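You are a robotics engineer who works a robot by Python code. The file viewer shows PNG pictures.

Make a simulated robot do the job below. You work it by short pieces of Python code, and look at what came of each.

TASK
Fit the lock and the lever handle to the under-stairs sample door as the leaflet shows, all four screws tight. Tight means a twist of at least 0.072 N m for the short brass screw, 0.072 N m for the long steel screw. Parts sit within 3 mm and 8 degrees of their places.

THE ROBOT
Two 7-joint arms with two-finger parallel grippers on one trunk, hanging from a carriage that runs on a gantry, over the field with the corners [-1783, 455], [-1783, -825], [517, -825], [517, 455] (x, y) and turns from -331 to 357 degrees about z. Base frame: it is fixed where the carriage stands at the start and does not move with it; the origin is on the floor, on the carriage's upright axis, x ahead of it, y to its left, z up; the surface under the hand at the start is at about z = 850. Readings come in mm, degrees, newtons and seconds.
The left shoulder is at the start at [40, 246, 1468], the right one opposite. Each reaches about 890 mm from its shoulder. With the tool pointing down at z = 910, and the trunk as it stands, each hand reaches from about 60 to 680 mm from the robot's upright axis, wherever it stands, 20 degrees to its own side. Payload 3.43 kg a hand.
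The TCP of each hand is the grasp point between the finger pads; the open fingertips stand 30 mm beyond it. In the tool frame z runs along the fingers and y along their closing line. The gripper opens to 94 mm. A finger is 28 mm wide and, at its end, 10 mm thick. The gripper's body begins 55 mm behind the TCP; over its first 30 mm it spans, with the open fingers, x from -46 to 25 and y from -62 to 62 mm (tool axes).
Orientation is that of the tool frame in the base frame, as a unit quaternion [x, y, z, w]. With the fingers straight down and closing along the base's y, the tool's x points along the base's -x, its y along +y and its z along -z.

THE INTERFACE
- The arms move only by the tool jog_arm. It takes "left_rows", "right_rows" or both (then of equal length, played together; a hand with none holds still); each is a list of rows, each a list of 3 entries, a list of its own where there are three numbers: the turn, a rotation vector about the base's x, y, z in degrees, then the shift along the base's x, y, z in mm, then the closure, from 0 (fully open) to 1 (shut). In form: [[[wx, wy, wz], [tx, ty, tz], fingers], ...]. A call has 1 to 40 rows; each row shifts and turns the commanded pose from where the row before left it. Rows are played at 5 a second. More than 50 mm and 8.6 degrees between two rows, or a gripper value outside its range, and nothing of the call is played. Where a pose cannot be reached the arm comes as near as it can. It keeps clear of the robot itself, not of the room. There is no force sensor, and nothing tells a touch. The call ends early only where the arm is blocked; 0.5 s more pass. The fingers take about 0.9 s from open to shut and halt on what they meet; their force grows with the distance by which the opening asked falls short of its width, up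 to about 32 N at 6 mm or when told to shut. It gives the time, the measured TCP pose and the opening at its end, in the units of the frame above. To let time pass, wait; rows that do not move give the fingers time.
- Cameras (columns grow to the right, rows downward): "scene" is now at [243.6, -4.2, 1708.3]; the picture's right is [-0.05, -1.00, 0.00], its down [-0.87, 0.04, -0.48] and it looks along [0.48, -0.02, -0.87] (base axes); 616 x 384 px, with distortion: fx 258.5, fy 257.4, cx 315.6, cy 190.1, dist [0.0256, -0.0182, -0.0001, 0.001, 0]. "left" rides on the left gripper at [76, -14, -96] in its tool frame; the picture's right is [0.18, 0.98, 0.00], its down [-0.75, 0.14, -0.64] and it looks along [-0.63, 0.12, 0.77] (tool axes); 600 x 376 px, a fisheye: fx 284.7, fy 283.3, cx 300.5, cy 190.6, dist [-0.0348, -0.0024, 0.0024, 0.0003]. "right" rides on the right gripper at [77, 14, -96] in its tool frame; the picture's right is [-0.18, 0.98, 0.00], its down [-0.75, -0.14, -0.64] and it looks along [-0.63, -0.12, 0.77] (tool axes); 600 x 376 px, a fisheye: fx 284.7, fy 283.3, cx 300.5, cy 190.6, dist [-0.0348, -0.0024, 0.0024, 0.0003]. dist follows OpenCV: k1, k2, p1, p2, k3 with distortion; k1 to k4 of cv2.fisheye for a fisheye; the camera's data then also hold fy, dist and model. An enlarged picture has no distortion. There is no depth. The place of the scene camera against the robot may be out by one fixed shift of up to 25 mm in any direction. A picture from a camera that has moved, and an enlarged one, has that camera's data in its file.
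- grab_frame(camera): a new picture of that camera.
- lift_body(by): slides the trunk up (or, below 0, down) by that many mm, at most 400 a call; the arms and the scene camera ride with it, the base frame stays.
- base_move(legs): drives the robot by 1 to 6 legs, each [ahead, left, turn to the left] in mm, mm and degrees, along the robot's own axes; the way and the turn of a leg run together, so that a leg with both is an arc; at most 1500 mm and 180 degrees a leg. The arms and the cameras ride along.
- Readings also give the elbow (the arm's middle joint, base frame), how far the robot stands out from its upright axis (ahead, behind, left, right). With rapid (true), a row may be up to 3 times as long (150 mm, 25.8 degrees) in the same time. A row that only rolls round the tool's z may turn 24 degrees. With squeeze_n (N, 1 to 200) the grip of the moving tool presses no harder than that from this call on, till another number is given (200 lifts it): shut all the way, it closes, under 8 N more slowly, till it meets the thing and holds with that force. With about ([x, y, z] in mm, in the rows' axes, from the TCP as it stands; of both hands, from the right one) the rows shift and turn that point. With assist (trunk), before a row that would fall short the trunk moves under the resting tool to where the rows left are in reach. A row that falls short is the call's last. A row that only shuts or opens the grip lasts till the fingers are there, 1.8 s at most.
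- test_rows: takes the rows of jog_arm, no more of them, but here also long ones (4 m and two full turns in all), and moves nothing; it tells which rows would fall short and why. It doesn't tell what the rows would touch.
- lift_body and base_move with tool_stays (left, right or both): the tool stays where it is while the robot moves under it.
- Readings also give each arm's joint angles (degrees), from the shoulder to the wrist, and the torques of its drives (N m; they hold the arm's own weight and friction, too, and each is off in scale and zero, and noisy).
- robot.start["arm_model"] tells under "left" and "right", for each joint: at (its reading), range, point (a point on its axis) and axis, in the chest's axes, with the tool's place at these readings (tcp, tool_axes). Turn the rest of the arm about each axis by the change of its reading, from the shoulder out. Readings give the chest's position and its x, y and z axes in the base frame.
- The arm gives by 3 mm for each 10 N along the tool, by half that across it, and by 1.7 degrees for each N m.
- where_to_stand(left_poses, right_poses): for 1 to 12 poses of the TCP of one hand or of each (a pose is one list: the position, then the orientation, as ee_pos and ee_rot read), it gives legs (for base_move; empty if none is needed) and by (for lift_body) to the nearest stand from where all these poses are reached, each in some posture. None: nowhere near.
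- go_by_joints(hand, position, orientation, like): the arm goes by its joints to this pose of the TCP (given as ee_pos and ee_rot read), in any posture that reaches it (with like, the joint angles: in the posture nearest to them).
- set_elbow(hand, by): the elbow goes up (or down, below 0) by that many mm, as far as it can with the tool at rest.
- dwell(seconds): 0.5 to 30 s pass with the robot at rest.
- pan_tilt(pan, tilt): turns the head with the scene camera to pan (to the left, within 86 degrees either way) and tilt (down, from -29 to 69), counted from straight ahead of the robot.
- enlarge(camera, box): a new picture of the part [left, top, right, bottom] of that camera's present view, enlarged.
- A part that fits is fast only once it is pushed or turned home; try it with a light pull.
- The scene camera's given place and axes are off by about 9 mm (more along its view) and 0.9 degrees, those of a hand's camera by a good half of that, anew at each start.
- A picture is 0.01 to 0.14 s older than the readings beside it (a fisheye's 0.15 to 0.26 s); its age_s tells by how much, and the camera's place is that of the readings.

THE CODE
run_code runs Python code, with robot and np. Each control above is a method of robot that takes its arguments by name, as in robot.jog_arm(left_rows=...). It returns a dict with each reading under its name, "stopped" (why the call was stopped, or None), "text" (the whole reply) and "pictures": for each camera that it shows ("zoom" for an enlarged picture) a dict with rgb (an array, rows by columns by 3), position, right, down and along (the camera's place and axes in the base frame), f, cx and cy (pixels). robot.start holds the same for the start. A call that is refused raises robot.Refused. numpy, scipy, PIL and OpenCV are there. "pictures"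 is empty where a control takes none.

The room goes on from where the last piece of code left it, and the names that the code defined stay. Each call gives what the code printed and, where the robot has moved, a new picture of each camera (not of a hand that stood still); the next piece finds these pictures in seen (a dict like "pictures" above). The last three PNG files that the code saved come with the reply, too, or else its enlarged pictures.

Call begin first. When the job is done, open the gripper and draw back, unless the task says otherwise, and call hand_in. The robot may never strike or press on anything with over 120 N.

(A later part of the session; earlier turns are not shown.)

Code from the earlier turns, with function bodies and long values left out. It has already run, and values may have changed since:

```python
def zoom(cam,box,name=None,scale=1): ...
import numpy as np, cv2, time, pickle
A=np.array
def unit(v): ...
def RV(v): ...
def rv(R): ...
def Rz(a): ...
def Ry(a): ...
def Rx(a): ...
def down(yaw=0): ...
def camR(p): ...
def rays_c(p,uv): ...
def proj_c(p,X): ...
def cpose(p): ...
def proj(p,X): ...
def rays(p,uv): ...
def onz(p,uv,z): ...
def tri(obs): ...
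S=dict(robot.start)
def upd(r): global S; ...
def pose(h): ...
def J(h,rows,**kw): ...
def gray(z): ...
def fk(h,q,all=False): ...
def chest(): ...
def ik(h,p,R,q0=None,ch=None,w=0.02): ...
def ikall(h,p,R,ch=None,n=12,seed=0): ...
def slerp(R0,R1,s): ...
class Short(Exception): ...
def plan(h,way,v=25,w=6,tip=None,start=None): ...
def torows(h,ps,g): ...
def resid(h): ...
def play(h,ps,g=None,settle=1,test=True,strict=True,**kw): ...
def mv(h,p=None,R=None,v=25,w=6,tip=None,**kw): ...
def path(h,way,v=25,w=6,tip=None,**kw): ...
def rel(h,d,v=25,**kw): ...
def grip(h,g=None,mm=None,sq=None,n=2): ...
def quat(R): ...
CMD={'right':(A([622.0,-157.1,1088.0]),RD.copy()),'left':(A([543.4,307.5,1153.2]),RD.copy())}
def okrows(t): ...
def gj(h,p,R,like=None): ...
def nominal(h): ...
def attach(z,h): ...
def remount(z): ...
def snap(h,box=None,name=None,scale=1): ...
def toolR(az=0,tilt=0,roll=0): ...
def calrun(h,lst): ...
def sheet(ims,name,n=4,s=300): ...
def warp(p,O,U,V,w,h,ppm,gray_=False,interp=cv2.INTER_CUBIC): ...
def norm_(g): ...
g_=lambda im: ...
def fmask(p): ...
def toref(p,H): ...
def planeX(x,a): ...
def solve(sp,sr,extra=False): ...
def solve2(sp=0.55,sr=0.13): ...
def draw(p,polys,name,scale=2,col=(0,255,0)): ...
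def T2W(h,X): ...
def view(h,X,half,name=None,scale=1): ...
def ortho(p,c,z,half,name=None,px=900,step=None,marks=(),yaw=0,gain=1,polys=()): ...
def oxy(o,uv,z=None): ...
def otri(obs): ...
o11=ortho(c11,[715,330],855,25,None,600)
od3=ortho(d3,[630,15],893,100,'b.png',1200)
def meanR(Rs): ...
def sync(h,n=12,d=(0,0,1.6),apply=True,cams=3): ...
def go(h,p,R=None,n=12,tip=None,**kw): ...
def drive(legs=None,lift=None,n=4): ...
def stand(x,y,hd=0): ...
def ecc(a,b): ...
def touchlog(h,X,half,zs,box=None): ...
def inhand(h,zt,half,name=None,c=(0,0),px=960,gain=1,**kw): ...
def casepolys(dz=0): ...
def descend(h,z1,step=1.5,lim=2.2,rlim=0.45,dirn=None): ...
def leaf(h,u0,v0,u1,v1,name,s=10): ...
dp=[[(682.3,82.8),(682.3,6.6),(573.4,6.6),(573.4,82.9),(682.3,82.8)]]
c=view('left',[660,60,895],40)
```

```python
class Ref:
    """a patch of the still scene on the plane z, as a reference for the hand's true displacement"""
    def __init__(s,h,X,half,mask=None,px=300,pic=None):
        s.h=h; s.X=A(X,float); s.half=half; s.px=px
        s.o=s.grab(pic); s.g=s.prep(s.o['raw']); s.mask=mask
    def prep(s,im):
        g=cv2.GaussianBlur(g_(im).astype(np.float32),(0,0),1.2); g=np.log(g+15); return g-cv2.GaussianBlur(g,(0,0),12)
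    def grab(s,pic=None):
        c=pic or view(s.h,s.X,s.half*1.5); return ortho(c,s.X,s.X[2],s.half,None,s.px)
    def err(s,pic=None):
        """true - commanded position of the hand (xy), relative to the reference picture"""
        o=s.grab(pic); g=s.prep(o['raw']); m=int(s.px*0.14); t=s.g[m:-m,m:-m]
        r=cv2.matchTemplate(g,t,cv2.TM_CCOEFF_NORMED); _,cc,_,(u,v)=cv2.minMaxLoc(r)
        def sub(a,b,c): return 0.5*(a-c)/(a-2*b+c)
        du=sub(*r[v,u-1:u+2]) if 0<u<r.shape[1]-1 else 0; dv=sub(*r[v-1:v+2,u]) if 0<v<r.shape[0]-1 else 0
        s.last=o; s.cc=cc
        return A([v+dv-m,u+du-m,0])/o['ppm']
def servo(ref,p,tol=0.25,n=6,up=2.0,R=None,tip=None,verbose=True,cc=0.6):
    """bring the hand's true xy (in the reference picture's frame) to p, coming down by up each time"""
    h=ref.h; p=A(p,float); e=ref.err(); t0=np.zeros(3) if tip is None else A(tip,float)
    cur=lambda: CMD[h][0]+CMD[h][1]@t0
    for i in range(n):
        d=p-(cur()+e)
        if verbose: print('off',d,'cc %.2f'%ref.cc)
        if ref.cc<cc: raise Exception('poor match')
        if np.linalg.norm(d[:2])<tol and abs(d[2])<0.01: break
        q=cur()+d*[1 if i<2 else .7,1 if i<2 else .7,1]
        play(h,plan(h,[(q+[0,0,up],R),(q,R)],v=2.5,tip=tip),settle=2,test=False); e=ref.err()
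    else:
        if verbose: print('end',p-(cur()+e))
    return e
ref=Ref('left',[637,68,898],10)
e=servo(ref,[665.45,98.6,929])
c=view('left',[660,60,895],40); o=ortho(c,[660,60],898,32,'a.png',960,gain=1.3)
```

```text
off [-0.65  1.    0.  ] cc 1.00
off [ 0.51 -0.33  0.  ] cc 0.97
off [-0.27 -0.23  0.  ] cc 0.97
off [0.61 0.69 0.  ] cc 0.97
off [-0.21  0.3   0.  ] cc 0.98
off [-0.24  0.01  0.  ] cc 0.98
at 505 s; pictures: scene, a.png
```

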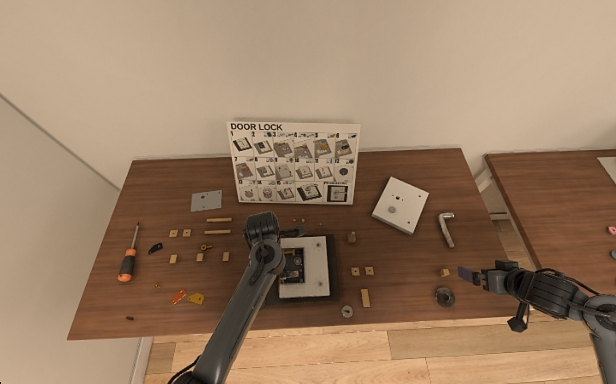

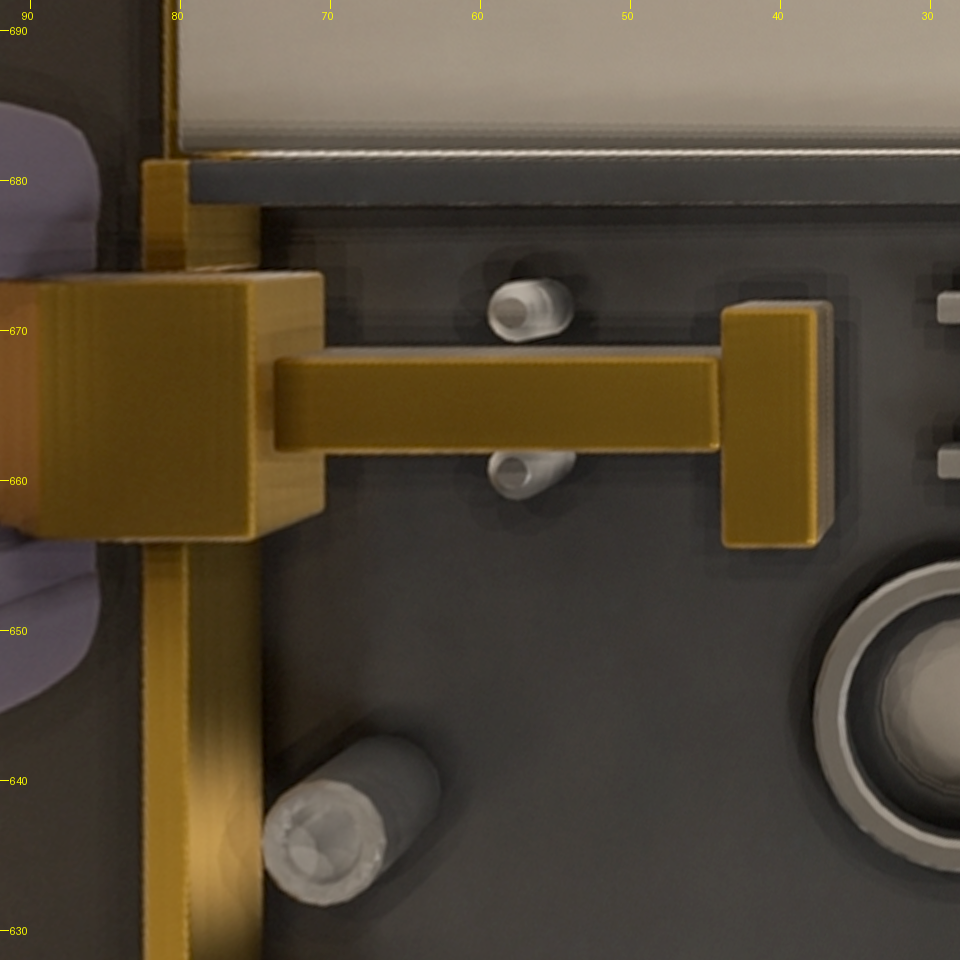

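```python
p=CMD['left'][0].copy(); p[0]-=0.25; CMD_=p; mv('left',p-[0,0,1.5],v=1.5)
descend('left',915.6)
c=view('left',[660,60,895],40); o=ortho(c,[660,60],897,32,'a.png',960,gain=1.3)
```

```text
926.0 [-0.2 -0.8  0. ] [0. 0. 0.]
924.5 [-1.3  0.   0.1] [ 0.08 -0.08  0.  ]
923.0 [-1.6 -0.1 -0.3] [ 0.   -0.   -0.08]
921.5 [ 1.5 -0.6  0.7] [ 0.   -0.   -0.08]
920.0 [-0.7 -1.4  0.3] [ 0.   -0.   -0.08]
918.5 [-0.7 -0.4  0.7] [ 0.   -0.   -0.08]
917.0 [-1.2 -0.3 -0.3] [0. 0. 0.]
915.6 [-1.  -0.3  0.7] [-0.24  0.08  0.  ]
at 510 s; pictures: scene, left, a.png
```

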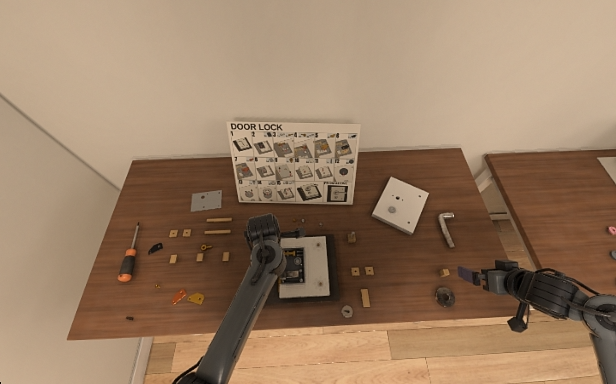

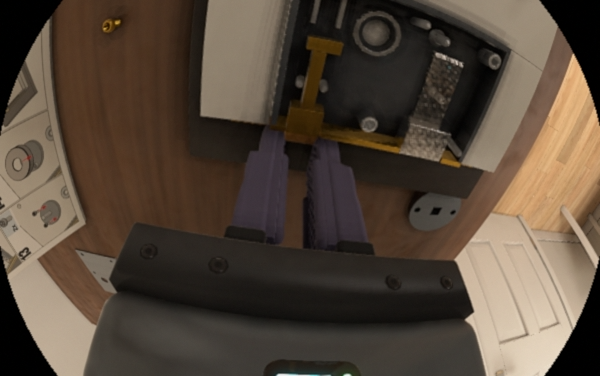

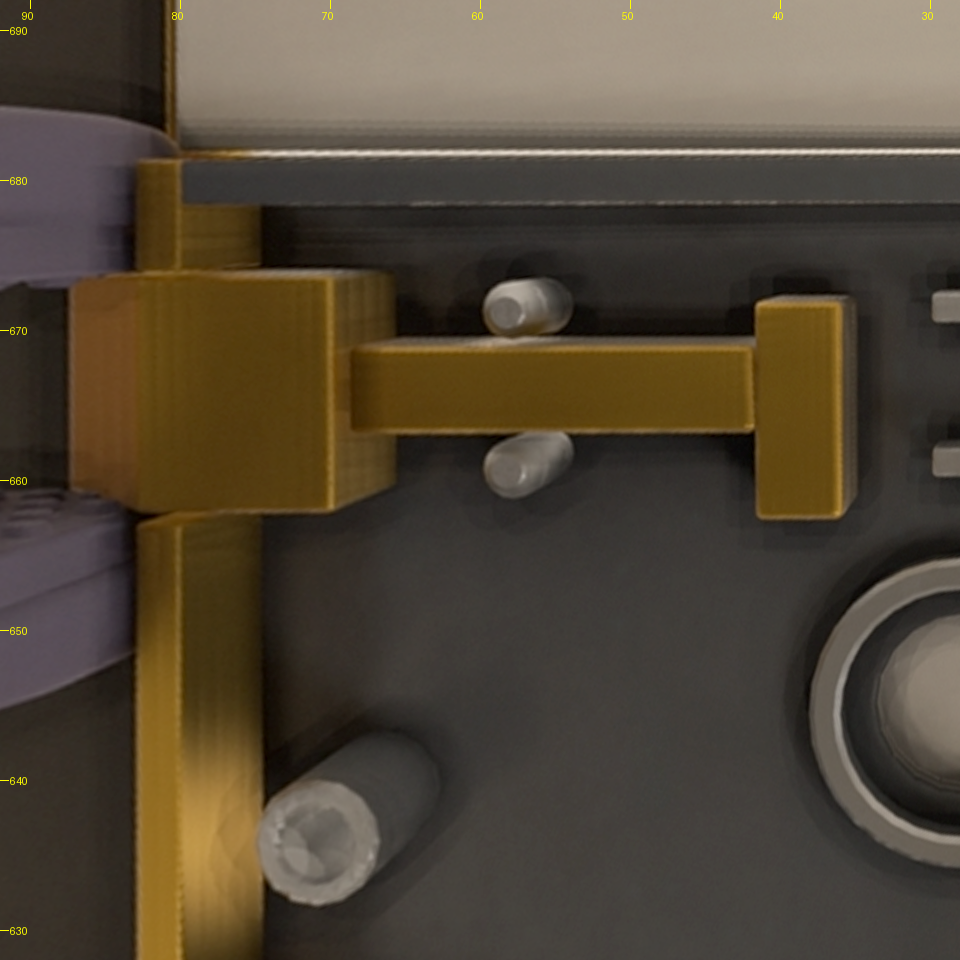

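```python
print(grip('left',mm=20,n=3)); rel('left',[0,2,3],v=2); rel('left',[0,0,35],v=8)
c=view('left',[655,55,895],50); o=ortho(c,[655,55],897,40,'b.png',800,gain=1.3)
mv('left',[690,250,965],down(0)); mv('left',[711,318,930],down(-87.2))
print(go('left',[711,318,905],down(-87.2),v=8),S['left_joint angles'])
c=view('left',[710,335,858],28); o=ortho(c,[710,335],861.3,22,'a.png',880)
```

```text
19.9
(array([-0.34, -1.23,  1.1 ]), array([ 0.09,  0.17, -0.03])) [19.0, 10.1, 10.5, 64.2, -49.3, -82.3, -51.3]
at 529 s; pictures: scene, left, b.png, a.png
```

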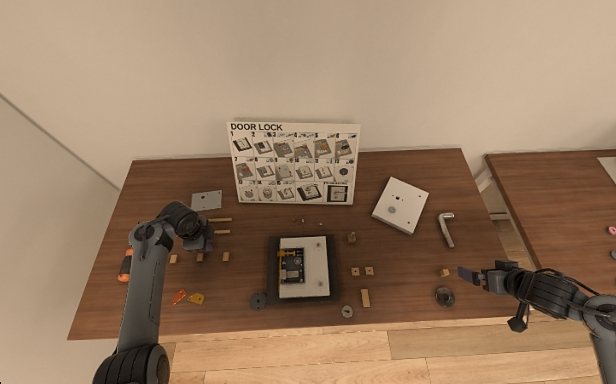

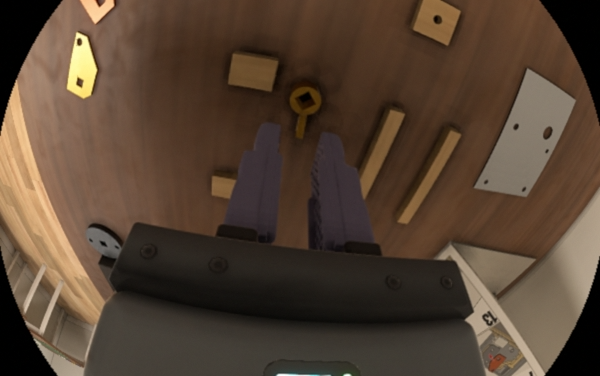

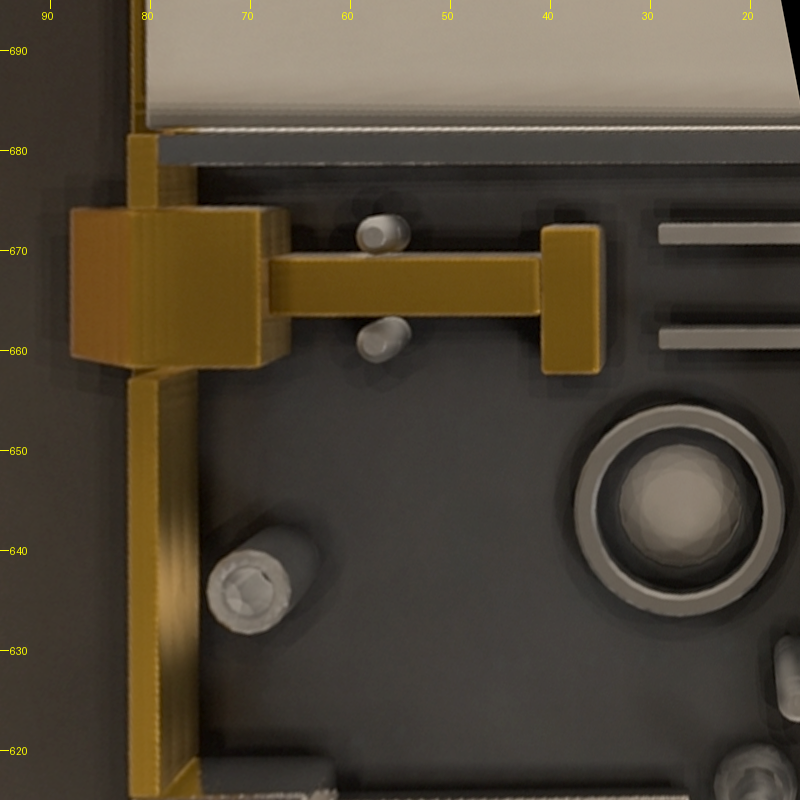

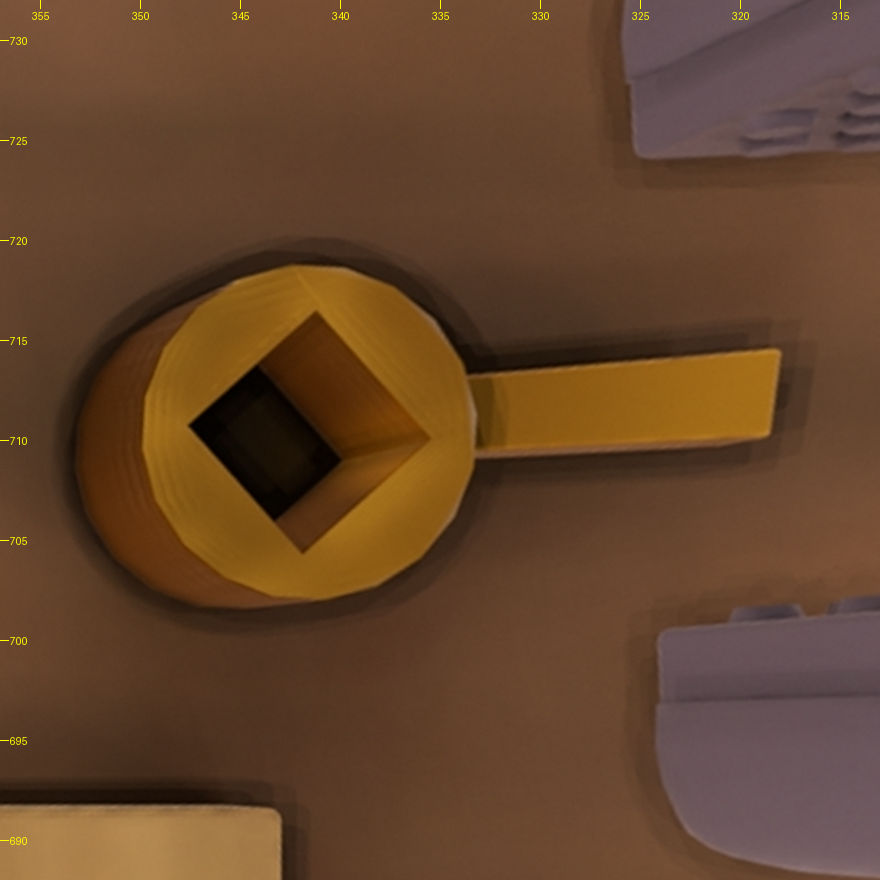

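```python
grip('left',mm=12)
mv('left',[712.0,318.0,893],down(-86.2),v=5); mv('left',[712.0,318.0,887.6],v=2)
print(grip('left',1,n=3),resid('left'))
rel('left',[0,0,10],v=3); rel('left',[0,0,45],v=10,settle=2); print(S['left_opening'])
oh=inhand('left',26.6,18,'a.png',(-18,0),px=900,gain=1.2)
```

```text
0.1 (array([-0.2,  0.2,  2. ]), array([ 0.17, -0.16, -0.31]))
0.1
at 536 s; pictures: scene, left, a.png
```

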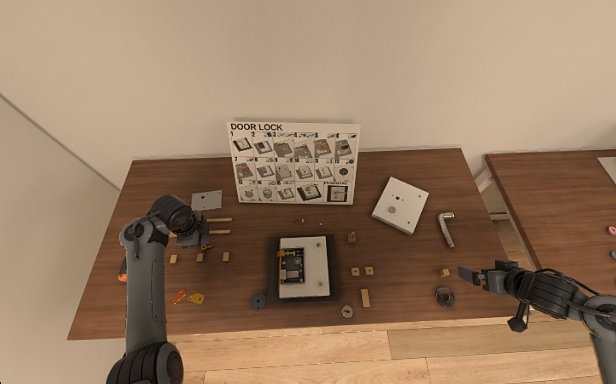

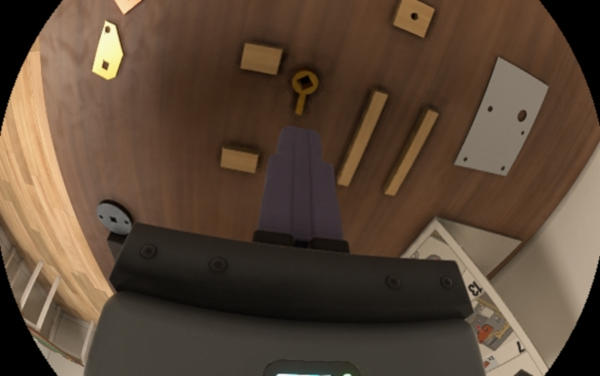

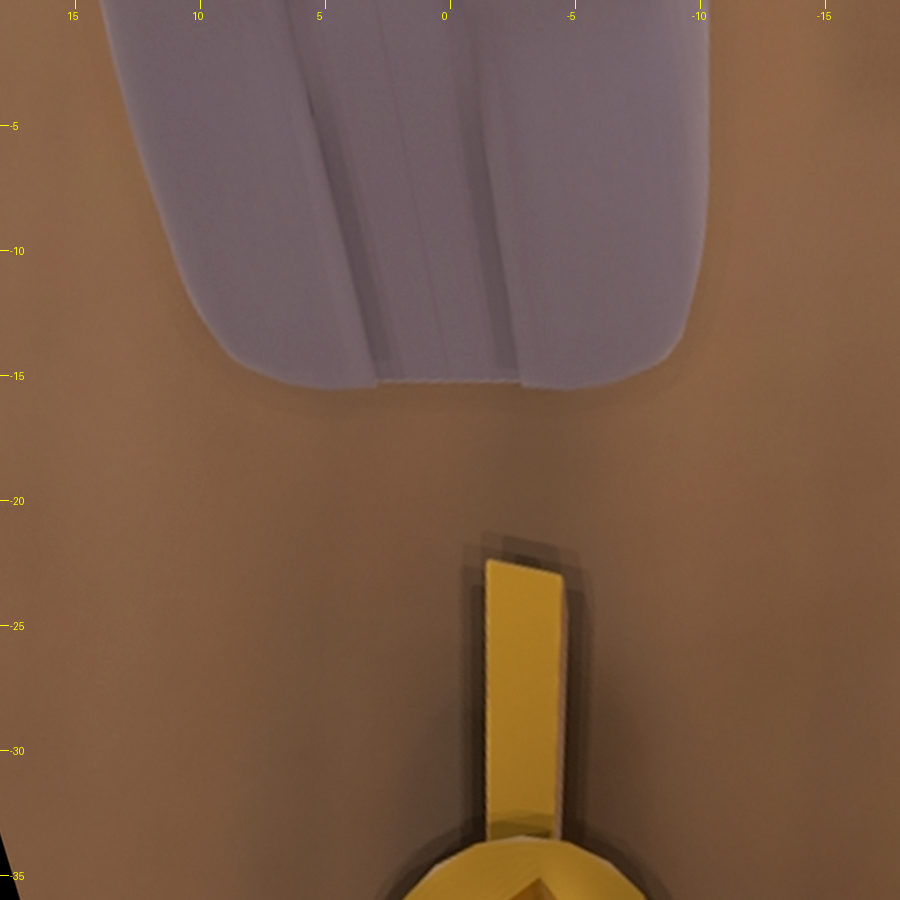

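```python
oA=o
grip('left',mm=30)
mv('left',[715,372,905],down(-87.2)); print(sync('left',12))
c=view('left',[710,335,858],28); oB=ortho(c,[710,335],861.3,22,'a.png',880)
```

```text
(array([-0.6 ,  0.03,  0.05]), array([-0.01, -0.05, -0.33]))
at 545 s; pictures: scene, left, a.png
```

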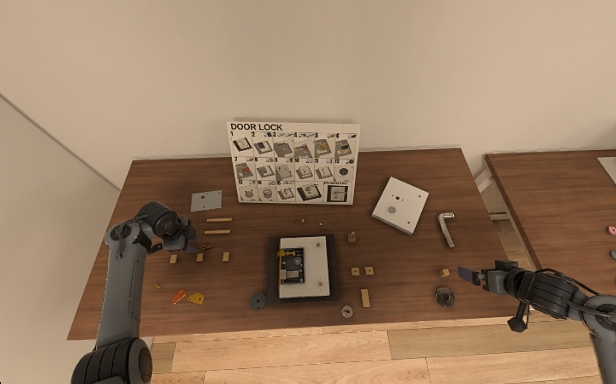

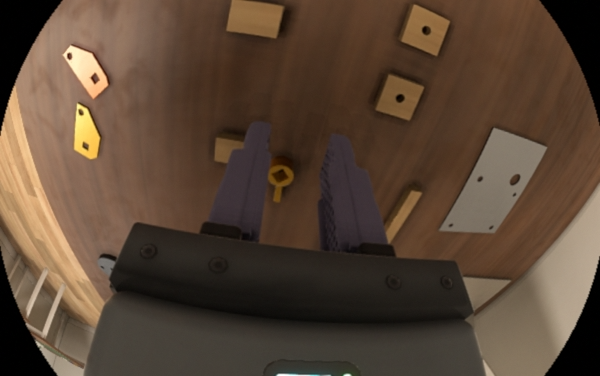

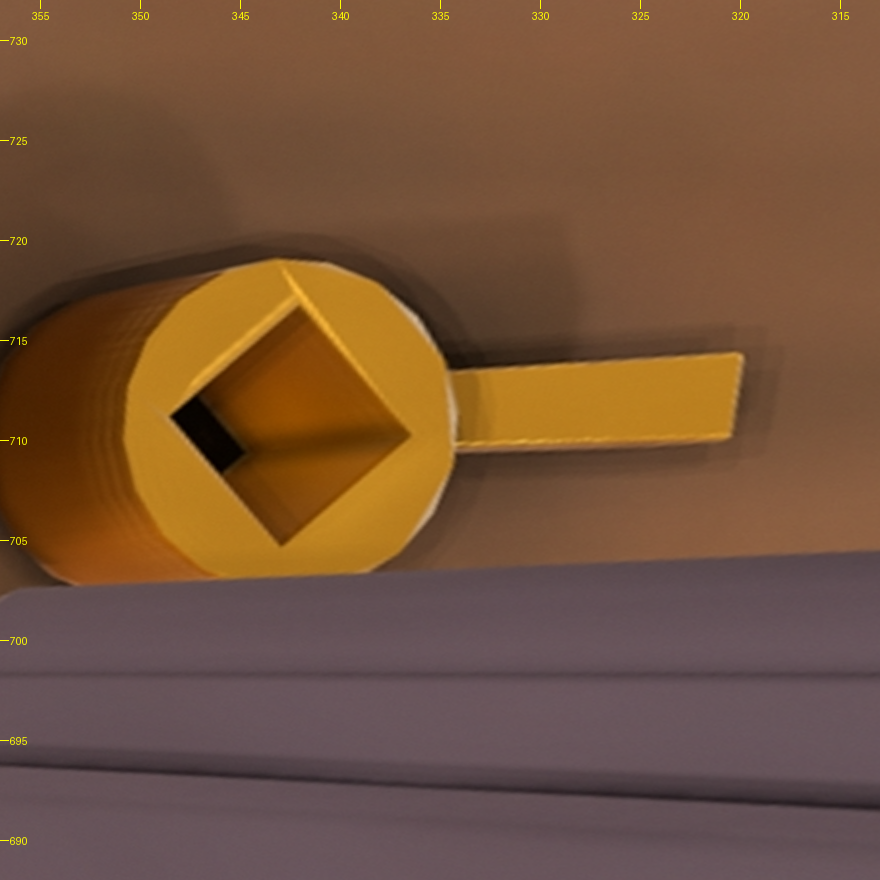

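```python
for k,(a,b) in dict(sq1=((430,438),(411,435)),sq2=((189,425),(171,416)),sqb=((342,459),(246,453)),tip1=((780,349),(743,352)),tip2=((769,436),(731,437))).items(): print(k,*otri([(oA,a),(oB,b)]))
print(oxy(o11,(1067-600,903-600)),o11['p']['C'])
for k,(a,b) in dict(sq1=((430,438),(831-600,953-600)),tip1=((780,349),(1067-600,903-600)),tip2=((769,436),(1059-600,957-600))).items(): print(k,*otri([(oA,a),(o11,b)]))
```

```text
sq1 [710.42 334.39 858.7 ] [0.04 0.04]
sq2 [711.23 346.66 858.73] [0.19 0.19]
sqb [710.43 334.41 847.33] [0.02 0.02]
tip1 [715.09 315.33 856.37] [0.14 0.14]
tip2 [710.66 315.78 856.16] [0.09 0.09]
[714.75 316.08 855.  ] [ 670.85  327.47 1025.02]
sq1 [709.73 335.37 860.61] [0.46 0.46]
tip1 [714.59 316.13 857.53] [0.49 0.49]
tip2 [710.11 316.79 857.73] [0.49 0.49]
at 545 s; pictures: none, as the robot has not moved
```

```python
grip('left',mm=12)
mv('left',[712.2,317.6,900],down(-86.2),v=12); mv('left',[712.2,317.6,883],v=3)
print(grip('left',1,n=3),resid('left'))
rel('left',[0,0,10],v=3); rel('left',[0,0,45],v=10,settle=2); print(S['left_opening'])
if S['left_opening']>2:
    mv('left',[610,275,935],down(52)); print(go('left',[610,275,895],down(52),n=8,v=10))
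    mv('left',[610,275,882.8],v=2.5); print(resid('left'),grip('left',mm=24,n=3))
    rel('left',[0,0,20],v=5)
    ax=Rz(52)@[1,0,0]; hub=A([610,275,861])-ax*23.7
    print(go('left',A([hub[0],hub[1],900])+ax*10,down(52),n=10))
    c=view('left',hub+ax*6,28); o=ortho(c,hub+ax*6,861.3,22,'a.png',880)
```

```text
3.1 (array([-0.6,  0.9,  0.9]), array([0.  , 0.  , 0.33]))
3.1
(array([-0.46, -0.73,  1.05]), array([-0.02, -0.12,  0.47]))
(array([-0.9, -0.3,  0.4]), array([-0.1 , -0.05, -0.15])) 24.1
(array([-0.13, -0.05,  0.5 ]), array([-0.1 , -0.05, -0.11]))
at 576 s; pictures: scene, left, a.png
```

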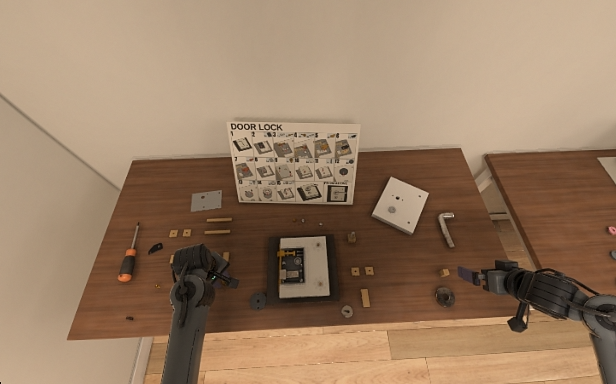

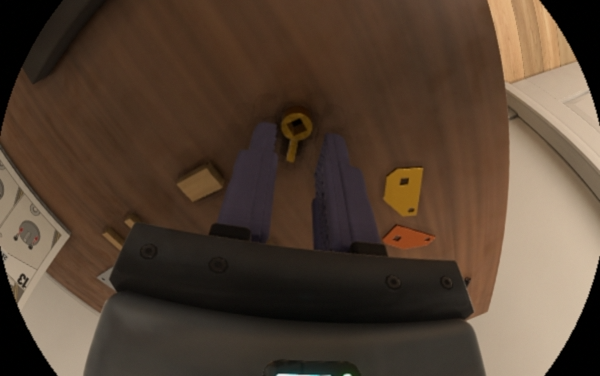

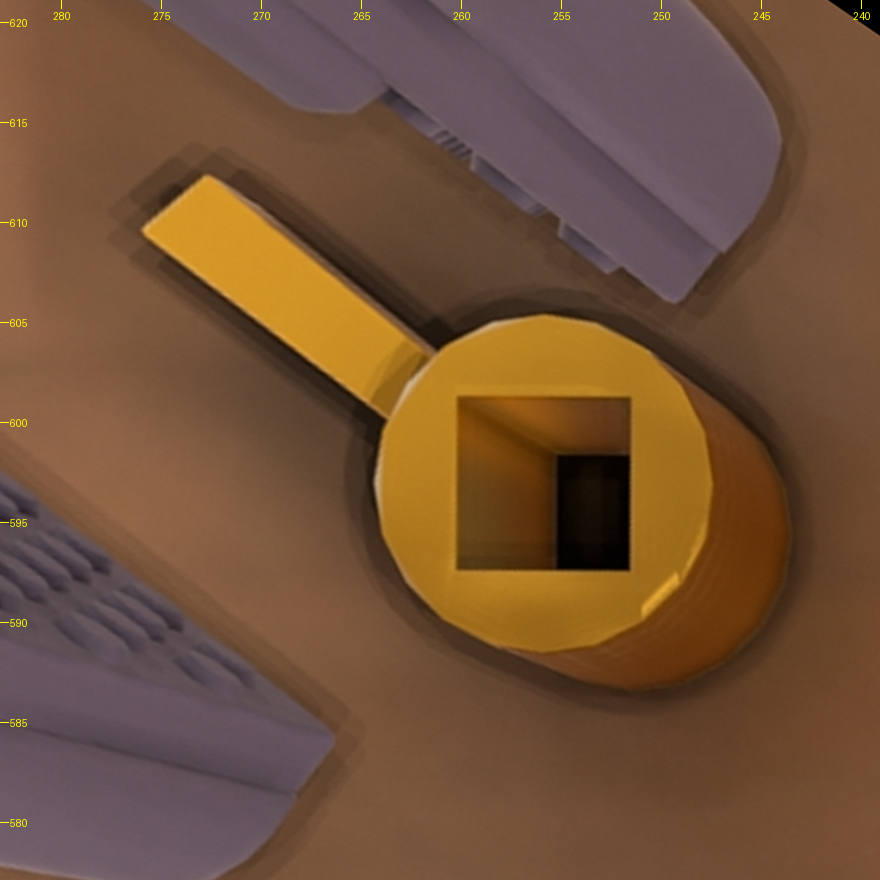

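```python
hub=oxy(o,(543.5,483)); print(hub)
g=hub+ax*9.5
mv('left',[g[0],g[1],891],v=3); mv('left',[g[0],g[1],887.0],v=2)
print(grip('left',1,n=3),resid('left'))
rel('left',[0,0,10],v=3); rel('left',[0,0,45],v=10,settle=2); print(S['left_opening'])
oh=inhand('left',25.7,22,'a.png',(-5,0),px=880,gain=1.2)
```

```text
[596.95 255.88 861.3 ]
15.4 (array([1.  , 0.64, 0.8 ]), array([-0.26,  0.  , -0.2 ]))
15.4
at 581 s; pictures: scene, left, a.png
```

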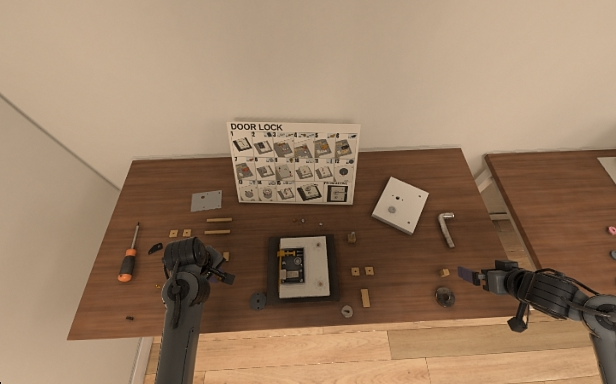

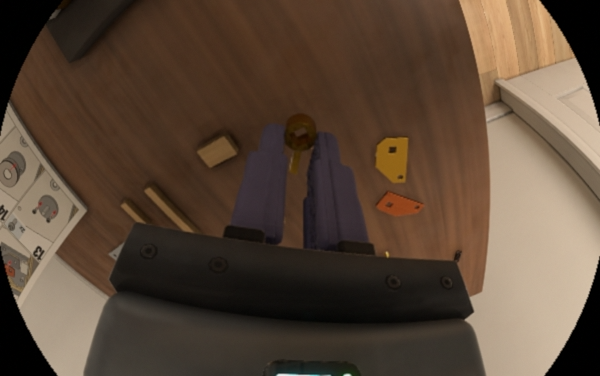

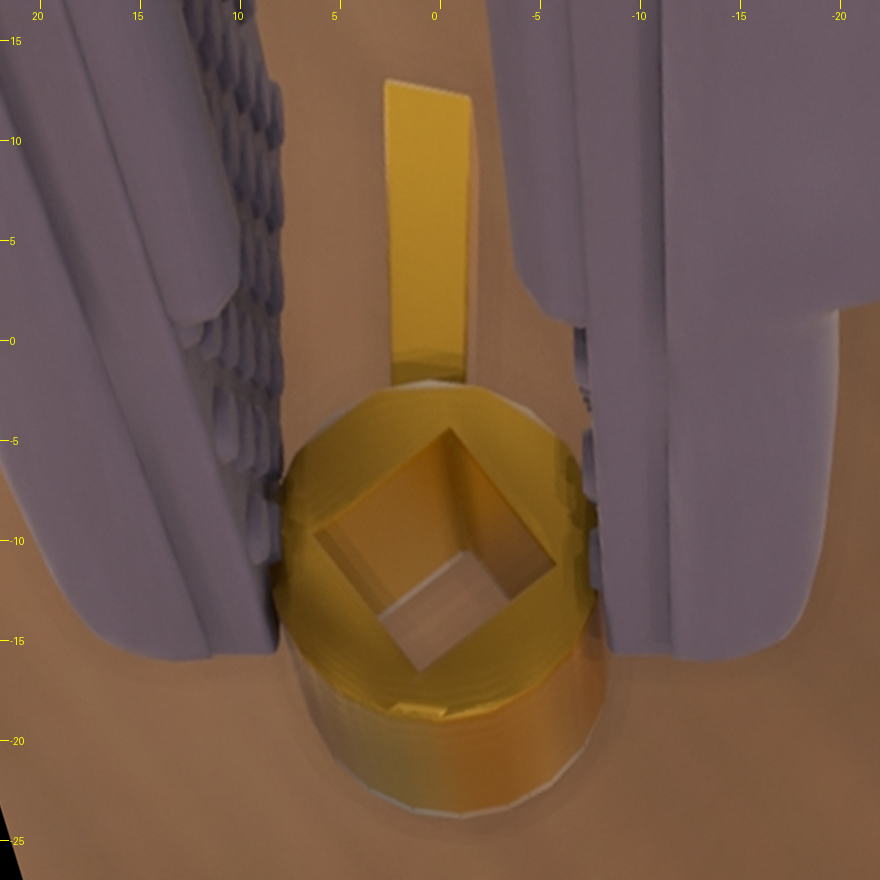

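```python
def tp(u,v,z): return A([-u,v,z],float)
HUB=tp(-10.5,0.25,37.1)
mv('left',[630,120,965],down(52)); mv('left',[640.9,27.1,915],down(52),tip=HUB)
print(go('left',[640.9,27.1,900],down(52),tip=HUB,v=8),S['left_joint angles'])
mv('left',[640.9,27.1,896],tip=HUB,v=2,settle=2)
def circ(c,r,z): return [(c[0]+r*np.cos(t),c[1]+r*np.sin(t),z) for t in np.linspace(0,2*np.pi,41)]
c=view('left',[640,30,890],40); o=ortho(c,[640,30],889.2,30,'a.png',960,gain=1.3,polys=casepolys())
```

```text
(array([-0.17,  0.11, -0.16]), array([ 0.12,  0.05, -0.14])) [9.4, -4.1, -28.6, 82.8, 16.3, -93.1, 64.7]
at 594 s; pictures: scene, left, a.png
```

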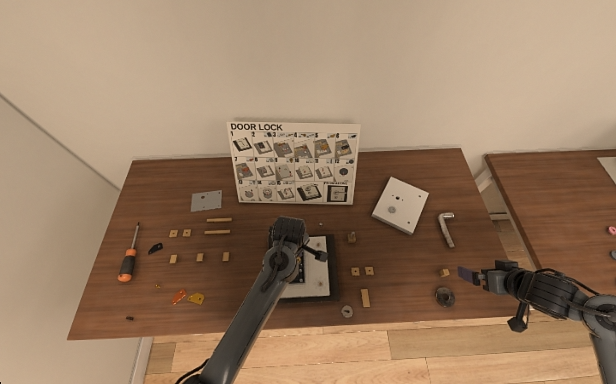

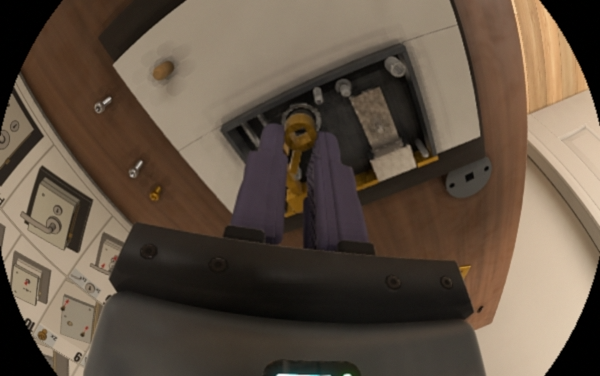

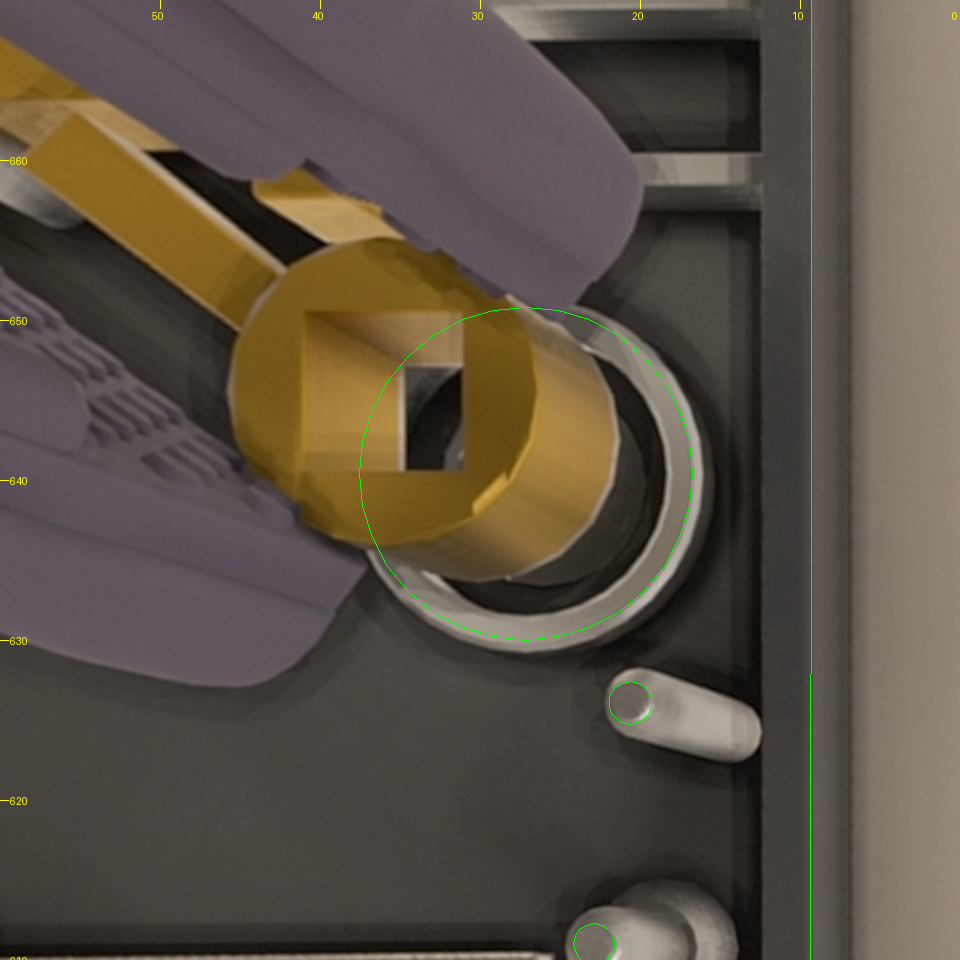

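```python
ref=Ref('left',[622,14,900],8)
e=servo(ref,[640.4,27.1,890.6],tip=HUB,tol=0.3)
descend('left',924.6,step=1.1)
c=view('left',[640,30,890],40); o=ortho(c,[640,30],889.2,30,'a.png',960,gain=1.3,polys=casepolys())
```

```text
off [-0.5  0.  -5.4] cc 1.00
off [-0.01  0.02  0.  ] cc 0.94
926.6 [-0.96 -0.62  0.2 ] [0. 0. 0.]
925.5 [ 0.64 -0.22 -0.5 ] [0. 0. 0.]
924.6 [ 0.64 -0.82  0.6 ] [0. 0. 0.]
at 597 s; pictures: scene, left, a.png
```

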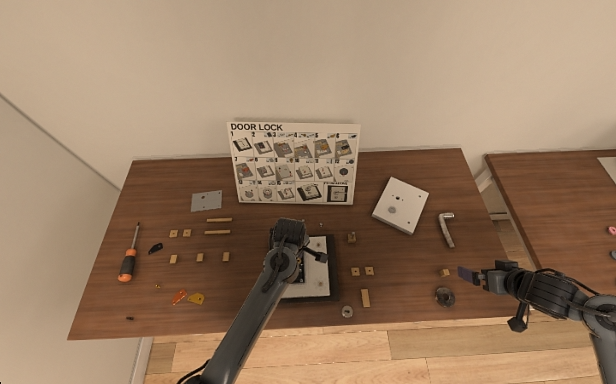

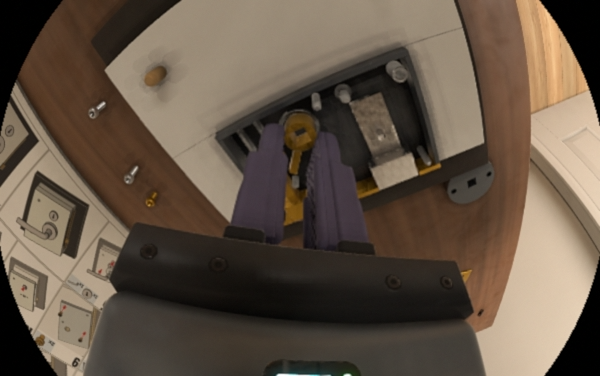

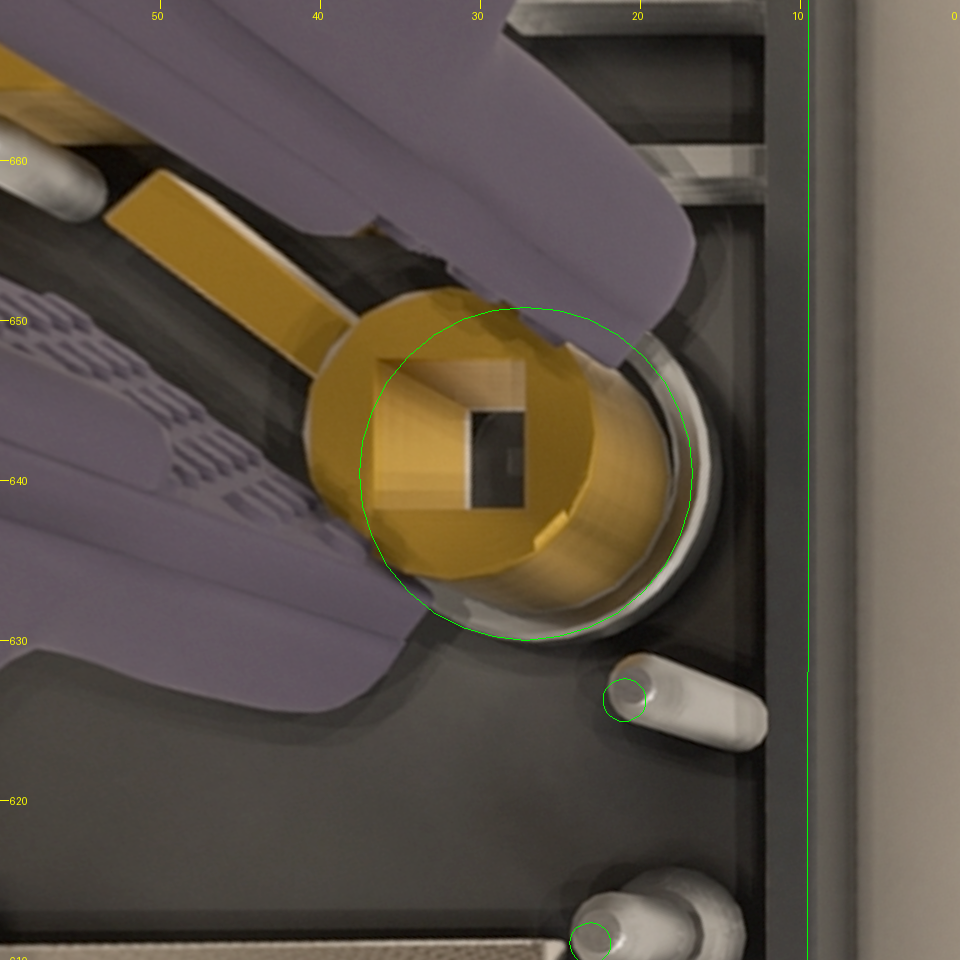

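```python
print(ref.err())
e=servo(ref,[640.4,27.1,887.2],tip=HUB,tol=0.3,up=2.4,n=4)
print(resid('left'),grip('left',mm=20,n=3)); rel('left',[0,0,20],v=4); grip('left',0)
mv('left',[665,40,945],down(0),settle=2)
c=view('left',[648,40,895],48); o=ortho(c,[648,40],897,36,'a.png',1008,gain=1.3,polys=casepolys())
```

```text
[-0.64  0.49  0.  ]
off [ 0.64 -0.49 -0.3 ] cc 0.91
off [ 0.02 -0.26  0.  ] cc 0.93
(array([ 0.3 , -0.03,  0.9 ]), array([-0.05,  0.1 , -0.05])) 19.7
at 604 s; pictures: scene, left, a.png
```

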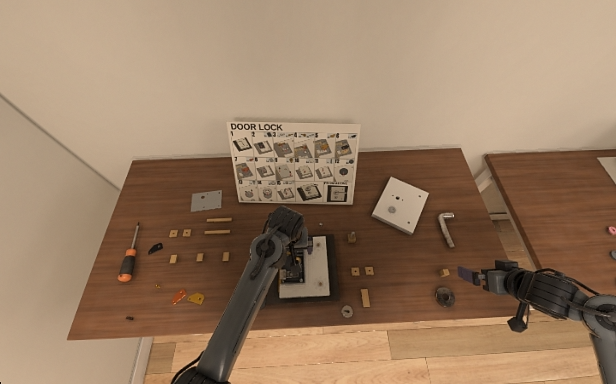

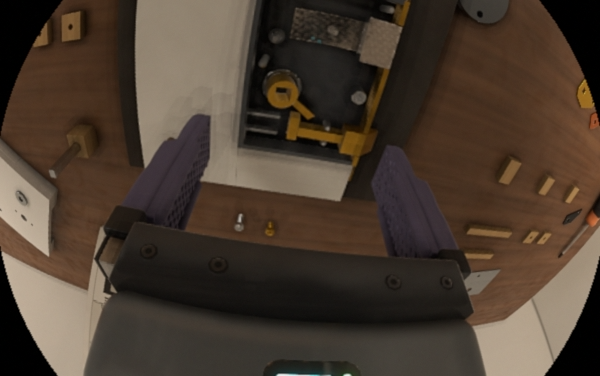

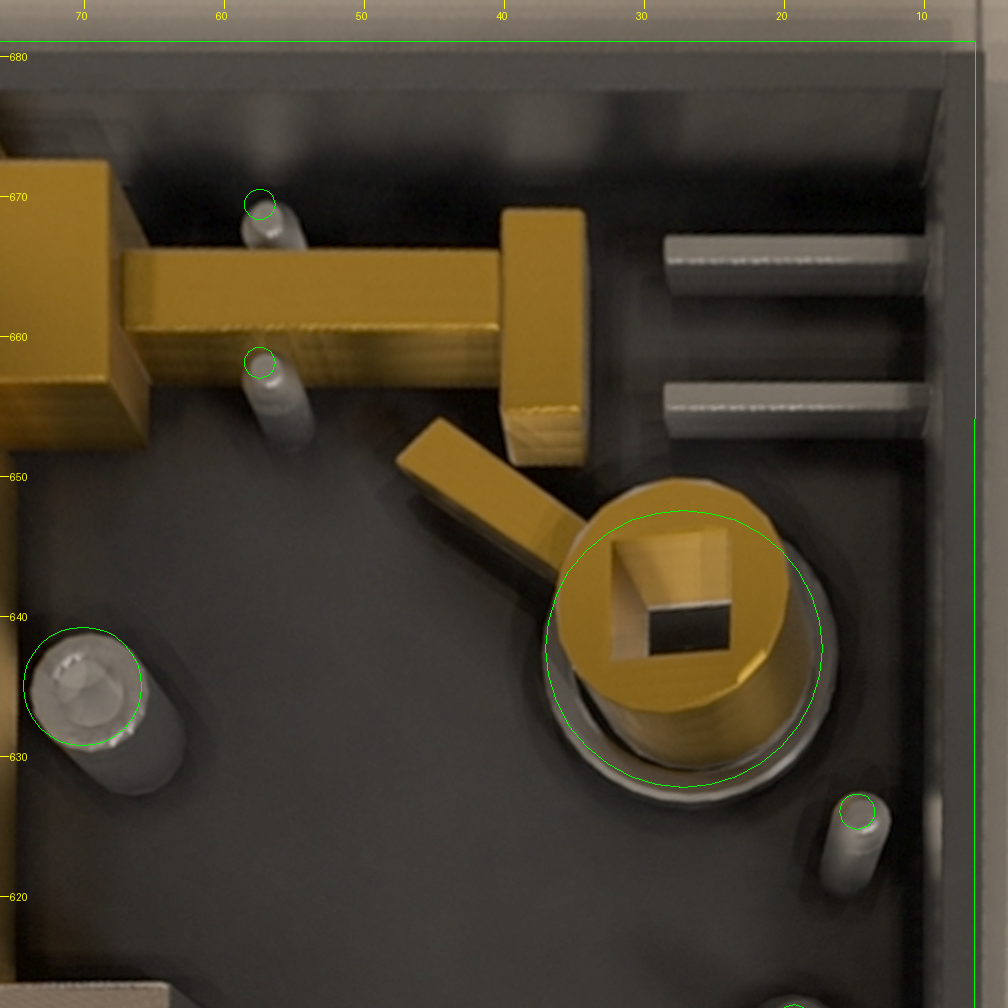

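```python
oA=o
mv('left',[640,60,935],down(90),settle=2)
c=view('left',[645,32,895],30); oB=ortho(c,[645,32],897,25,'a.png',1000,gain=1.3,polys=casepolys())
```

```text
at 608 s; pictures: scene, left, a.png
```

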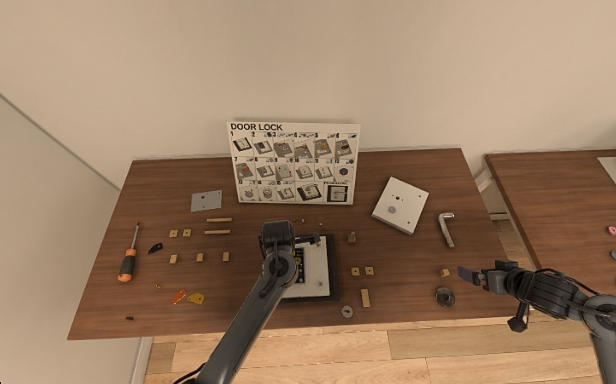

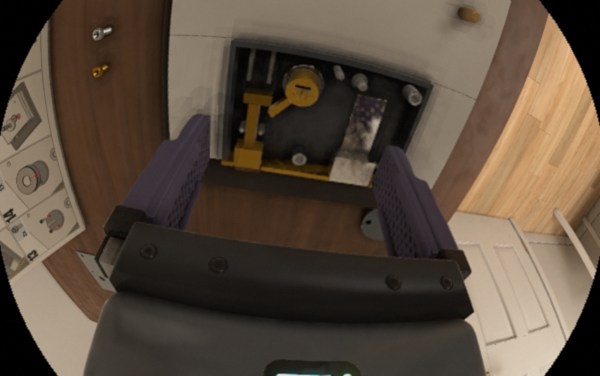

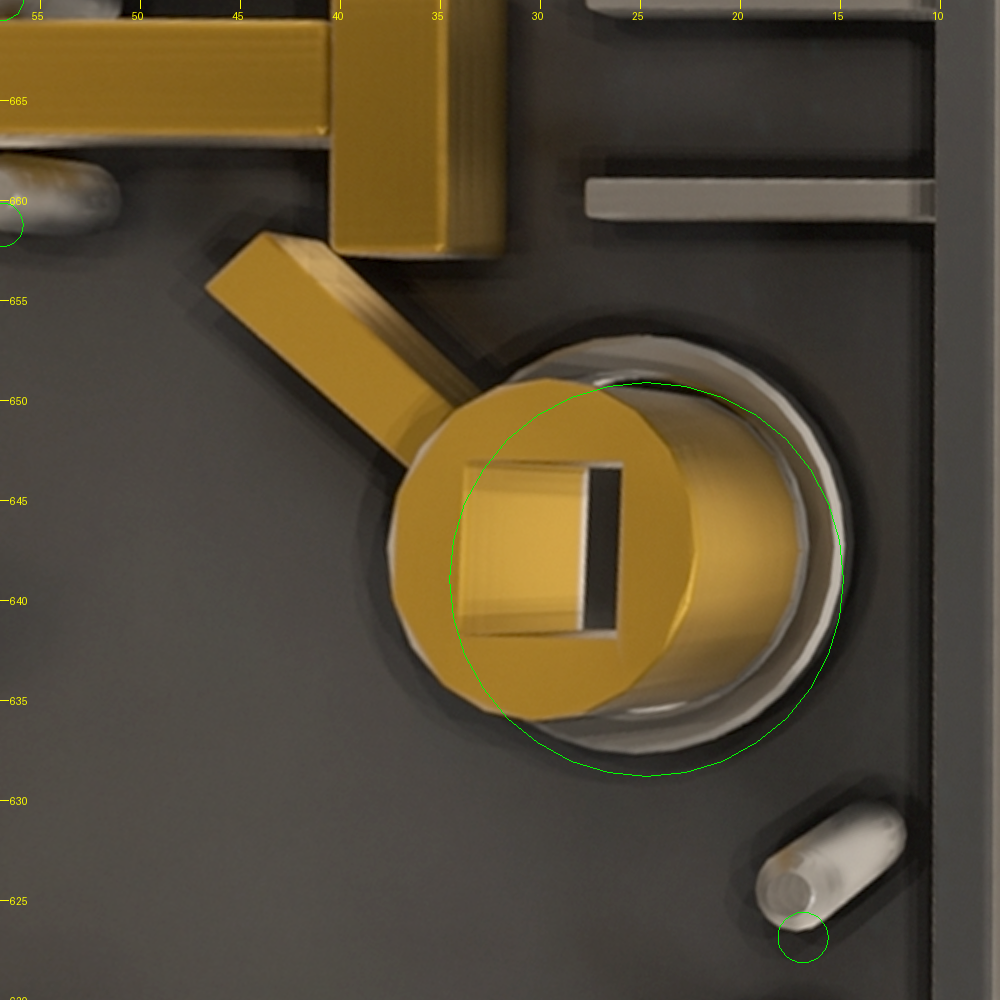

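```python
grip('left',mm=21)
mv('left',[640.7,28.0,900],down(52),tip=tp(-9.5,0,37.1),v=8,settle=2)
print(ref.err(),ref.cc)
e=servo(ref,[640.7,28.0,894.5],tip=tp(-9.5,0,37.1),tol=0.35)
descend('left',925.4,step=2.1)
print(grip('left',1,sq=10,n=4),resid('left'))
rel('left',ax*1.5,v=1.5); print(resid('left'),ref.err())
c=view('left',[640,30,890],40); o=ortho(c,[640,30],889.2,25,'b.png',800,gain=1.3)
print(grip('left',mm=20,sq=200,n=3)); rel('left',[0,0,15],v=4,settle=2)
c=view('left',[642,30,893],32); o=ortho(c,[642,30],897.3,25,'a.png',1000,gain=1.3,polys=casepolys())
```

```text
[-0.55 -1.53  0.  ] 0.9733562469482422
off [ 0.55  1.53 -5.5 ] cc 0.97
off [ 0.6  -0.63  0.  ] cc 0.95
off [-0.39 -0.21  0.  ] cc 0.98
off [ 0.4 -1.   0. ] cc 0.95
off [-0.63  0.84  0.  ] cc 0.98
off [ 0.16 -0.33  0.  ] cc 0.97
end [ 0.01 -0.05  0.  ]
929.5 [0.23 0.31 0.8 ] [0. 0. 0.]
927.4 [0.03 0.21 1.  ] [ 0.05 -0.1   0.  ]
925.4 [-0.47  0.11  0.1 ] [ 0.05 -0.1   0.  ]
16.4 (array([-0.47,  0.11,  0.1 ]), array([-0.1 , -0.05,  0.05]))
(array([-1.3 , -0.88,  0.1 ]), array([-0.1 , -0.05, -0.05])) [-1.44 -0.69  0.  ]
20.4
at 623 s; pictures: scene, left, b.png, a.png
```

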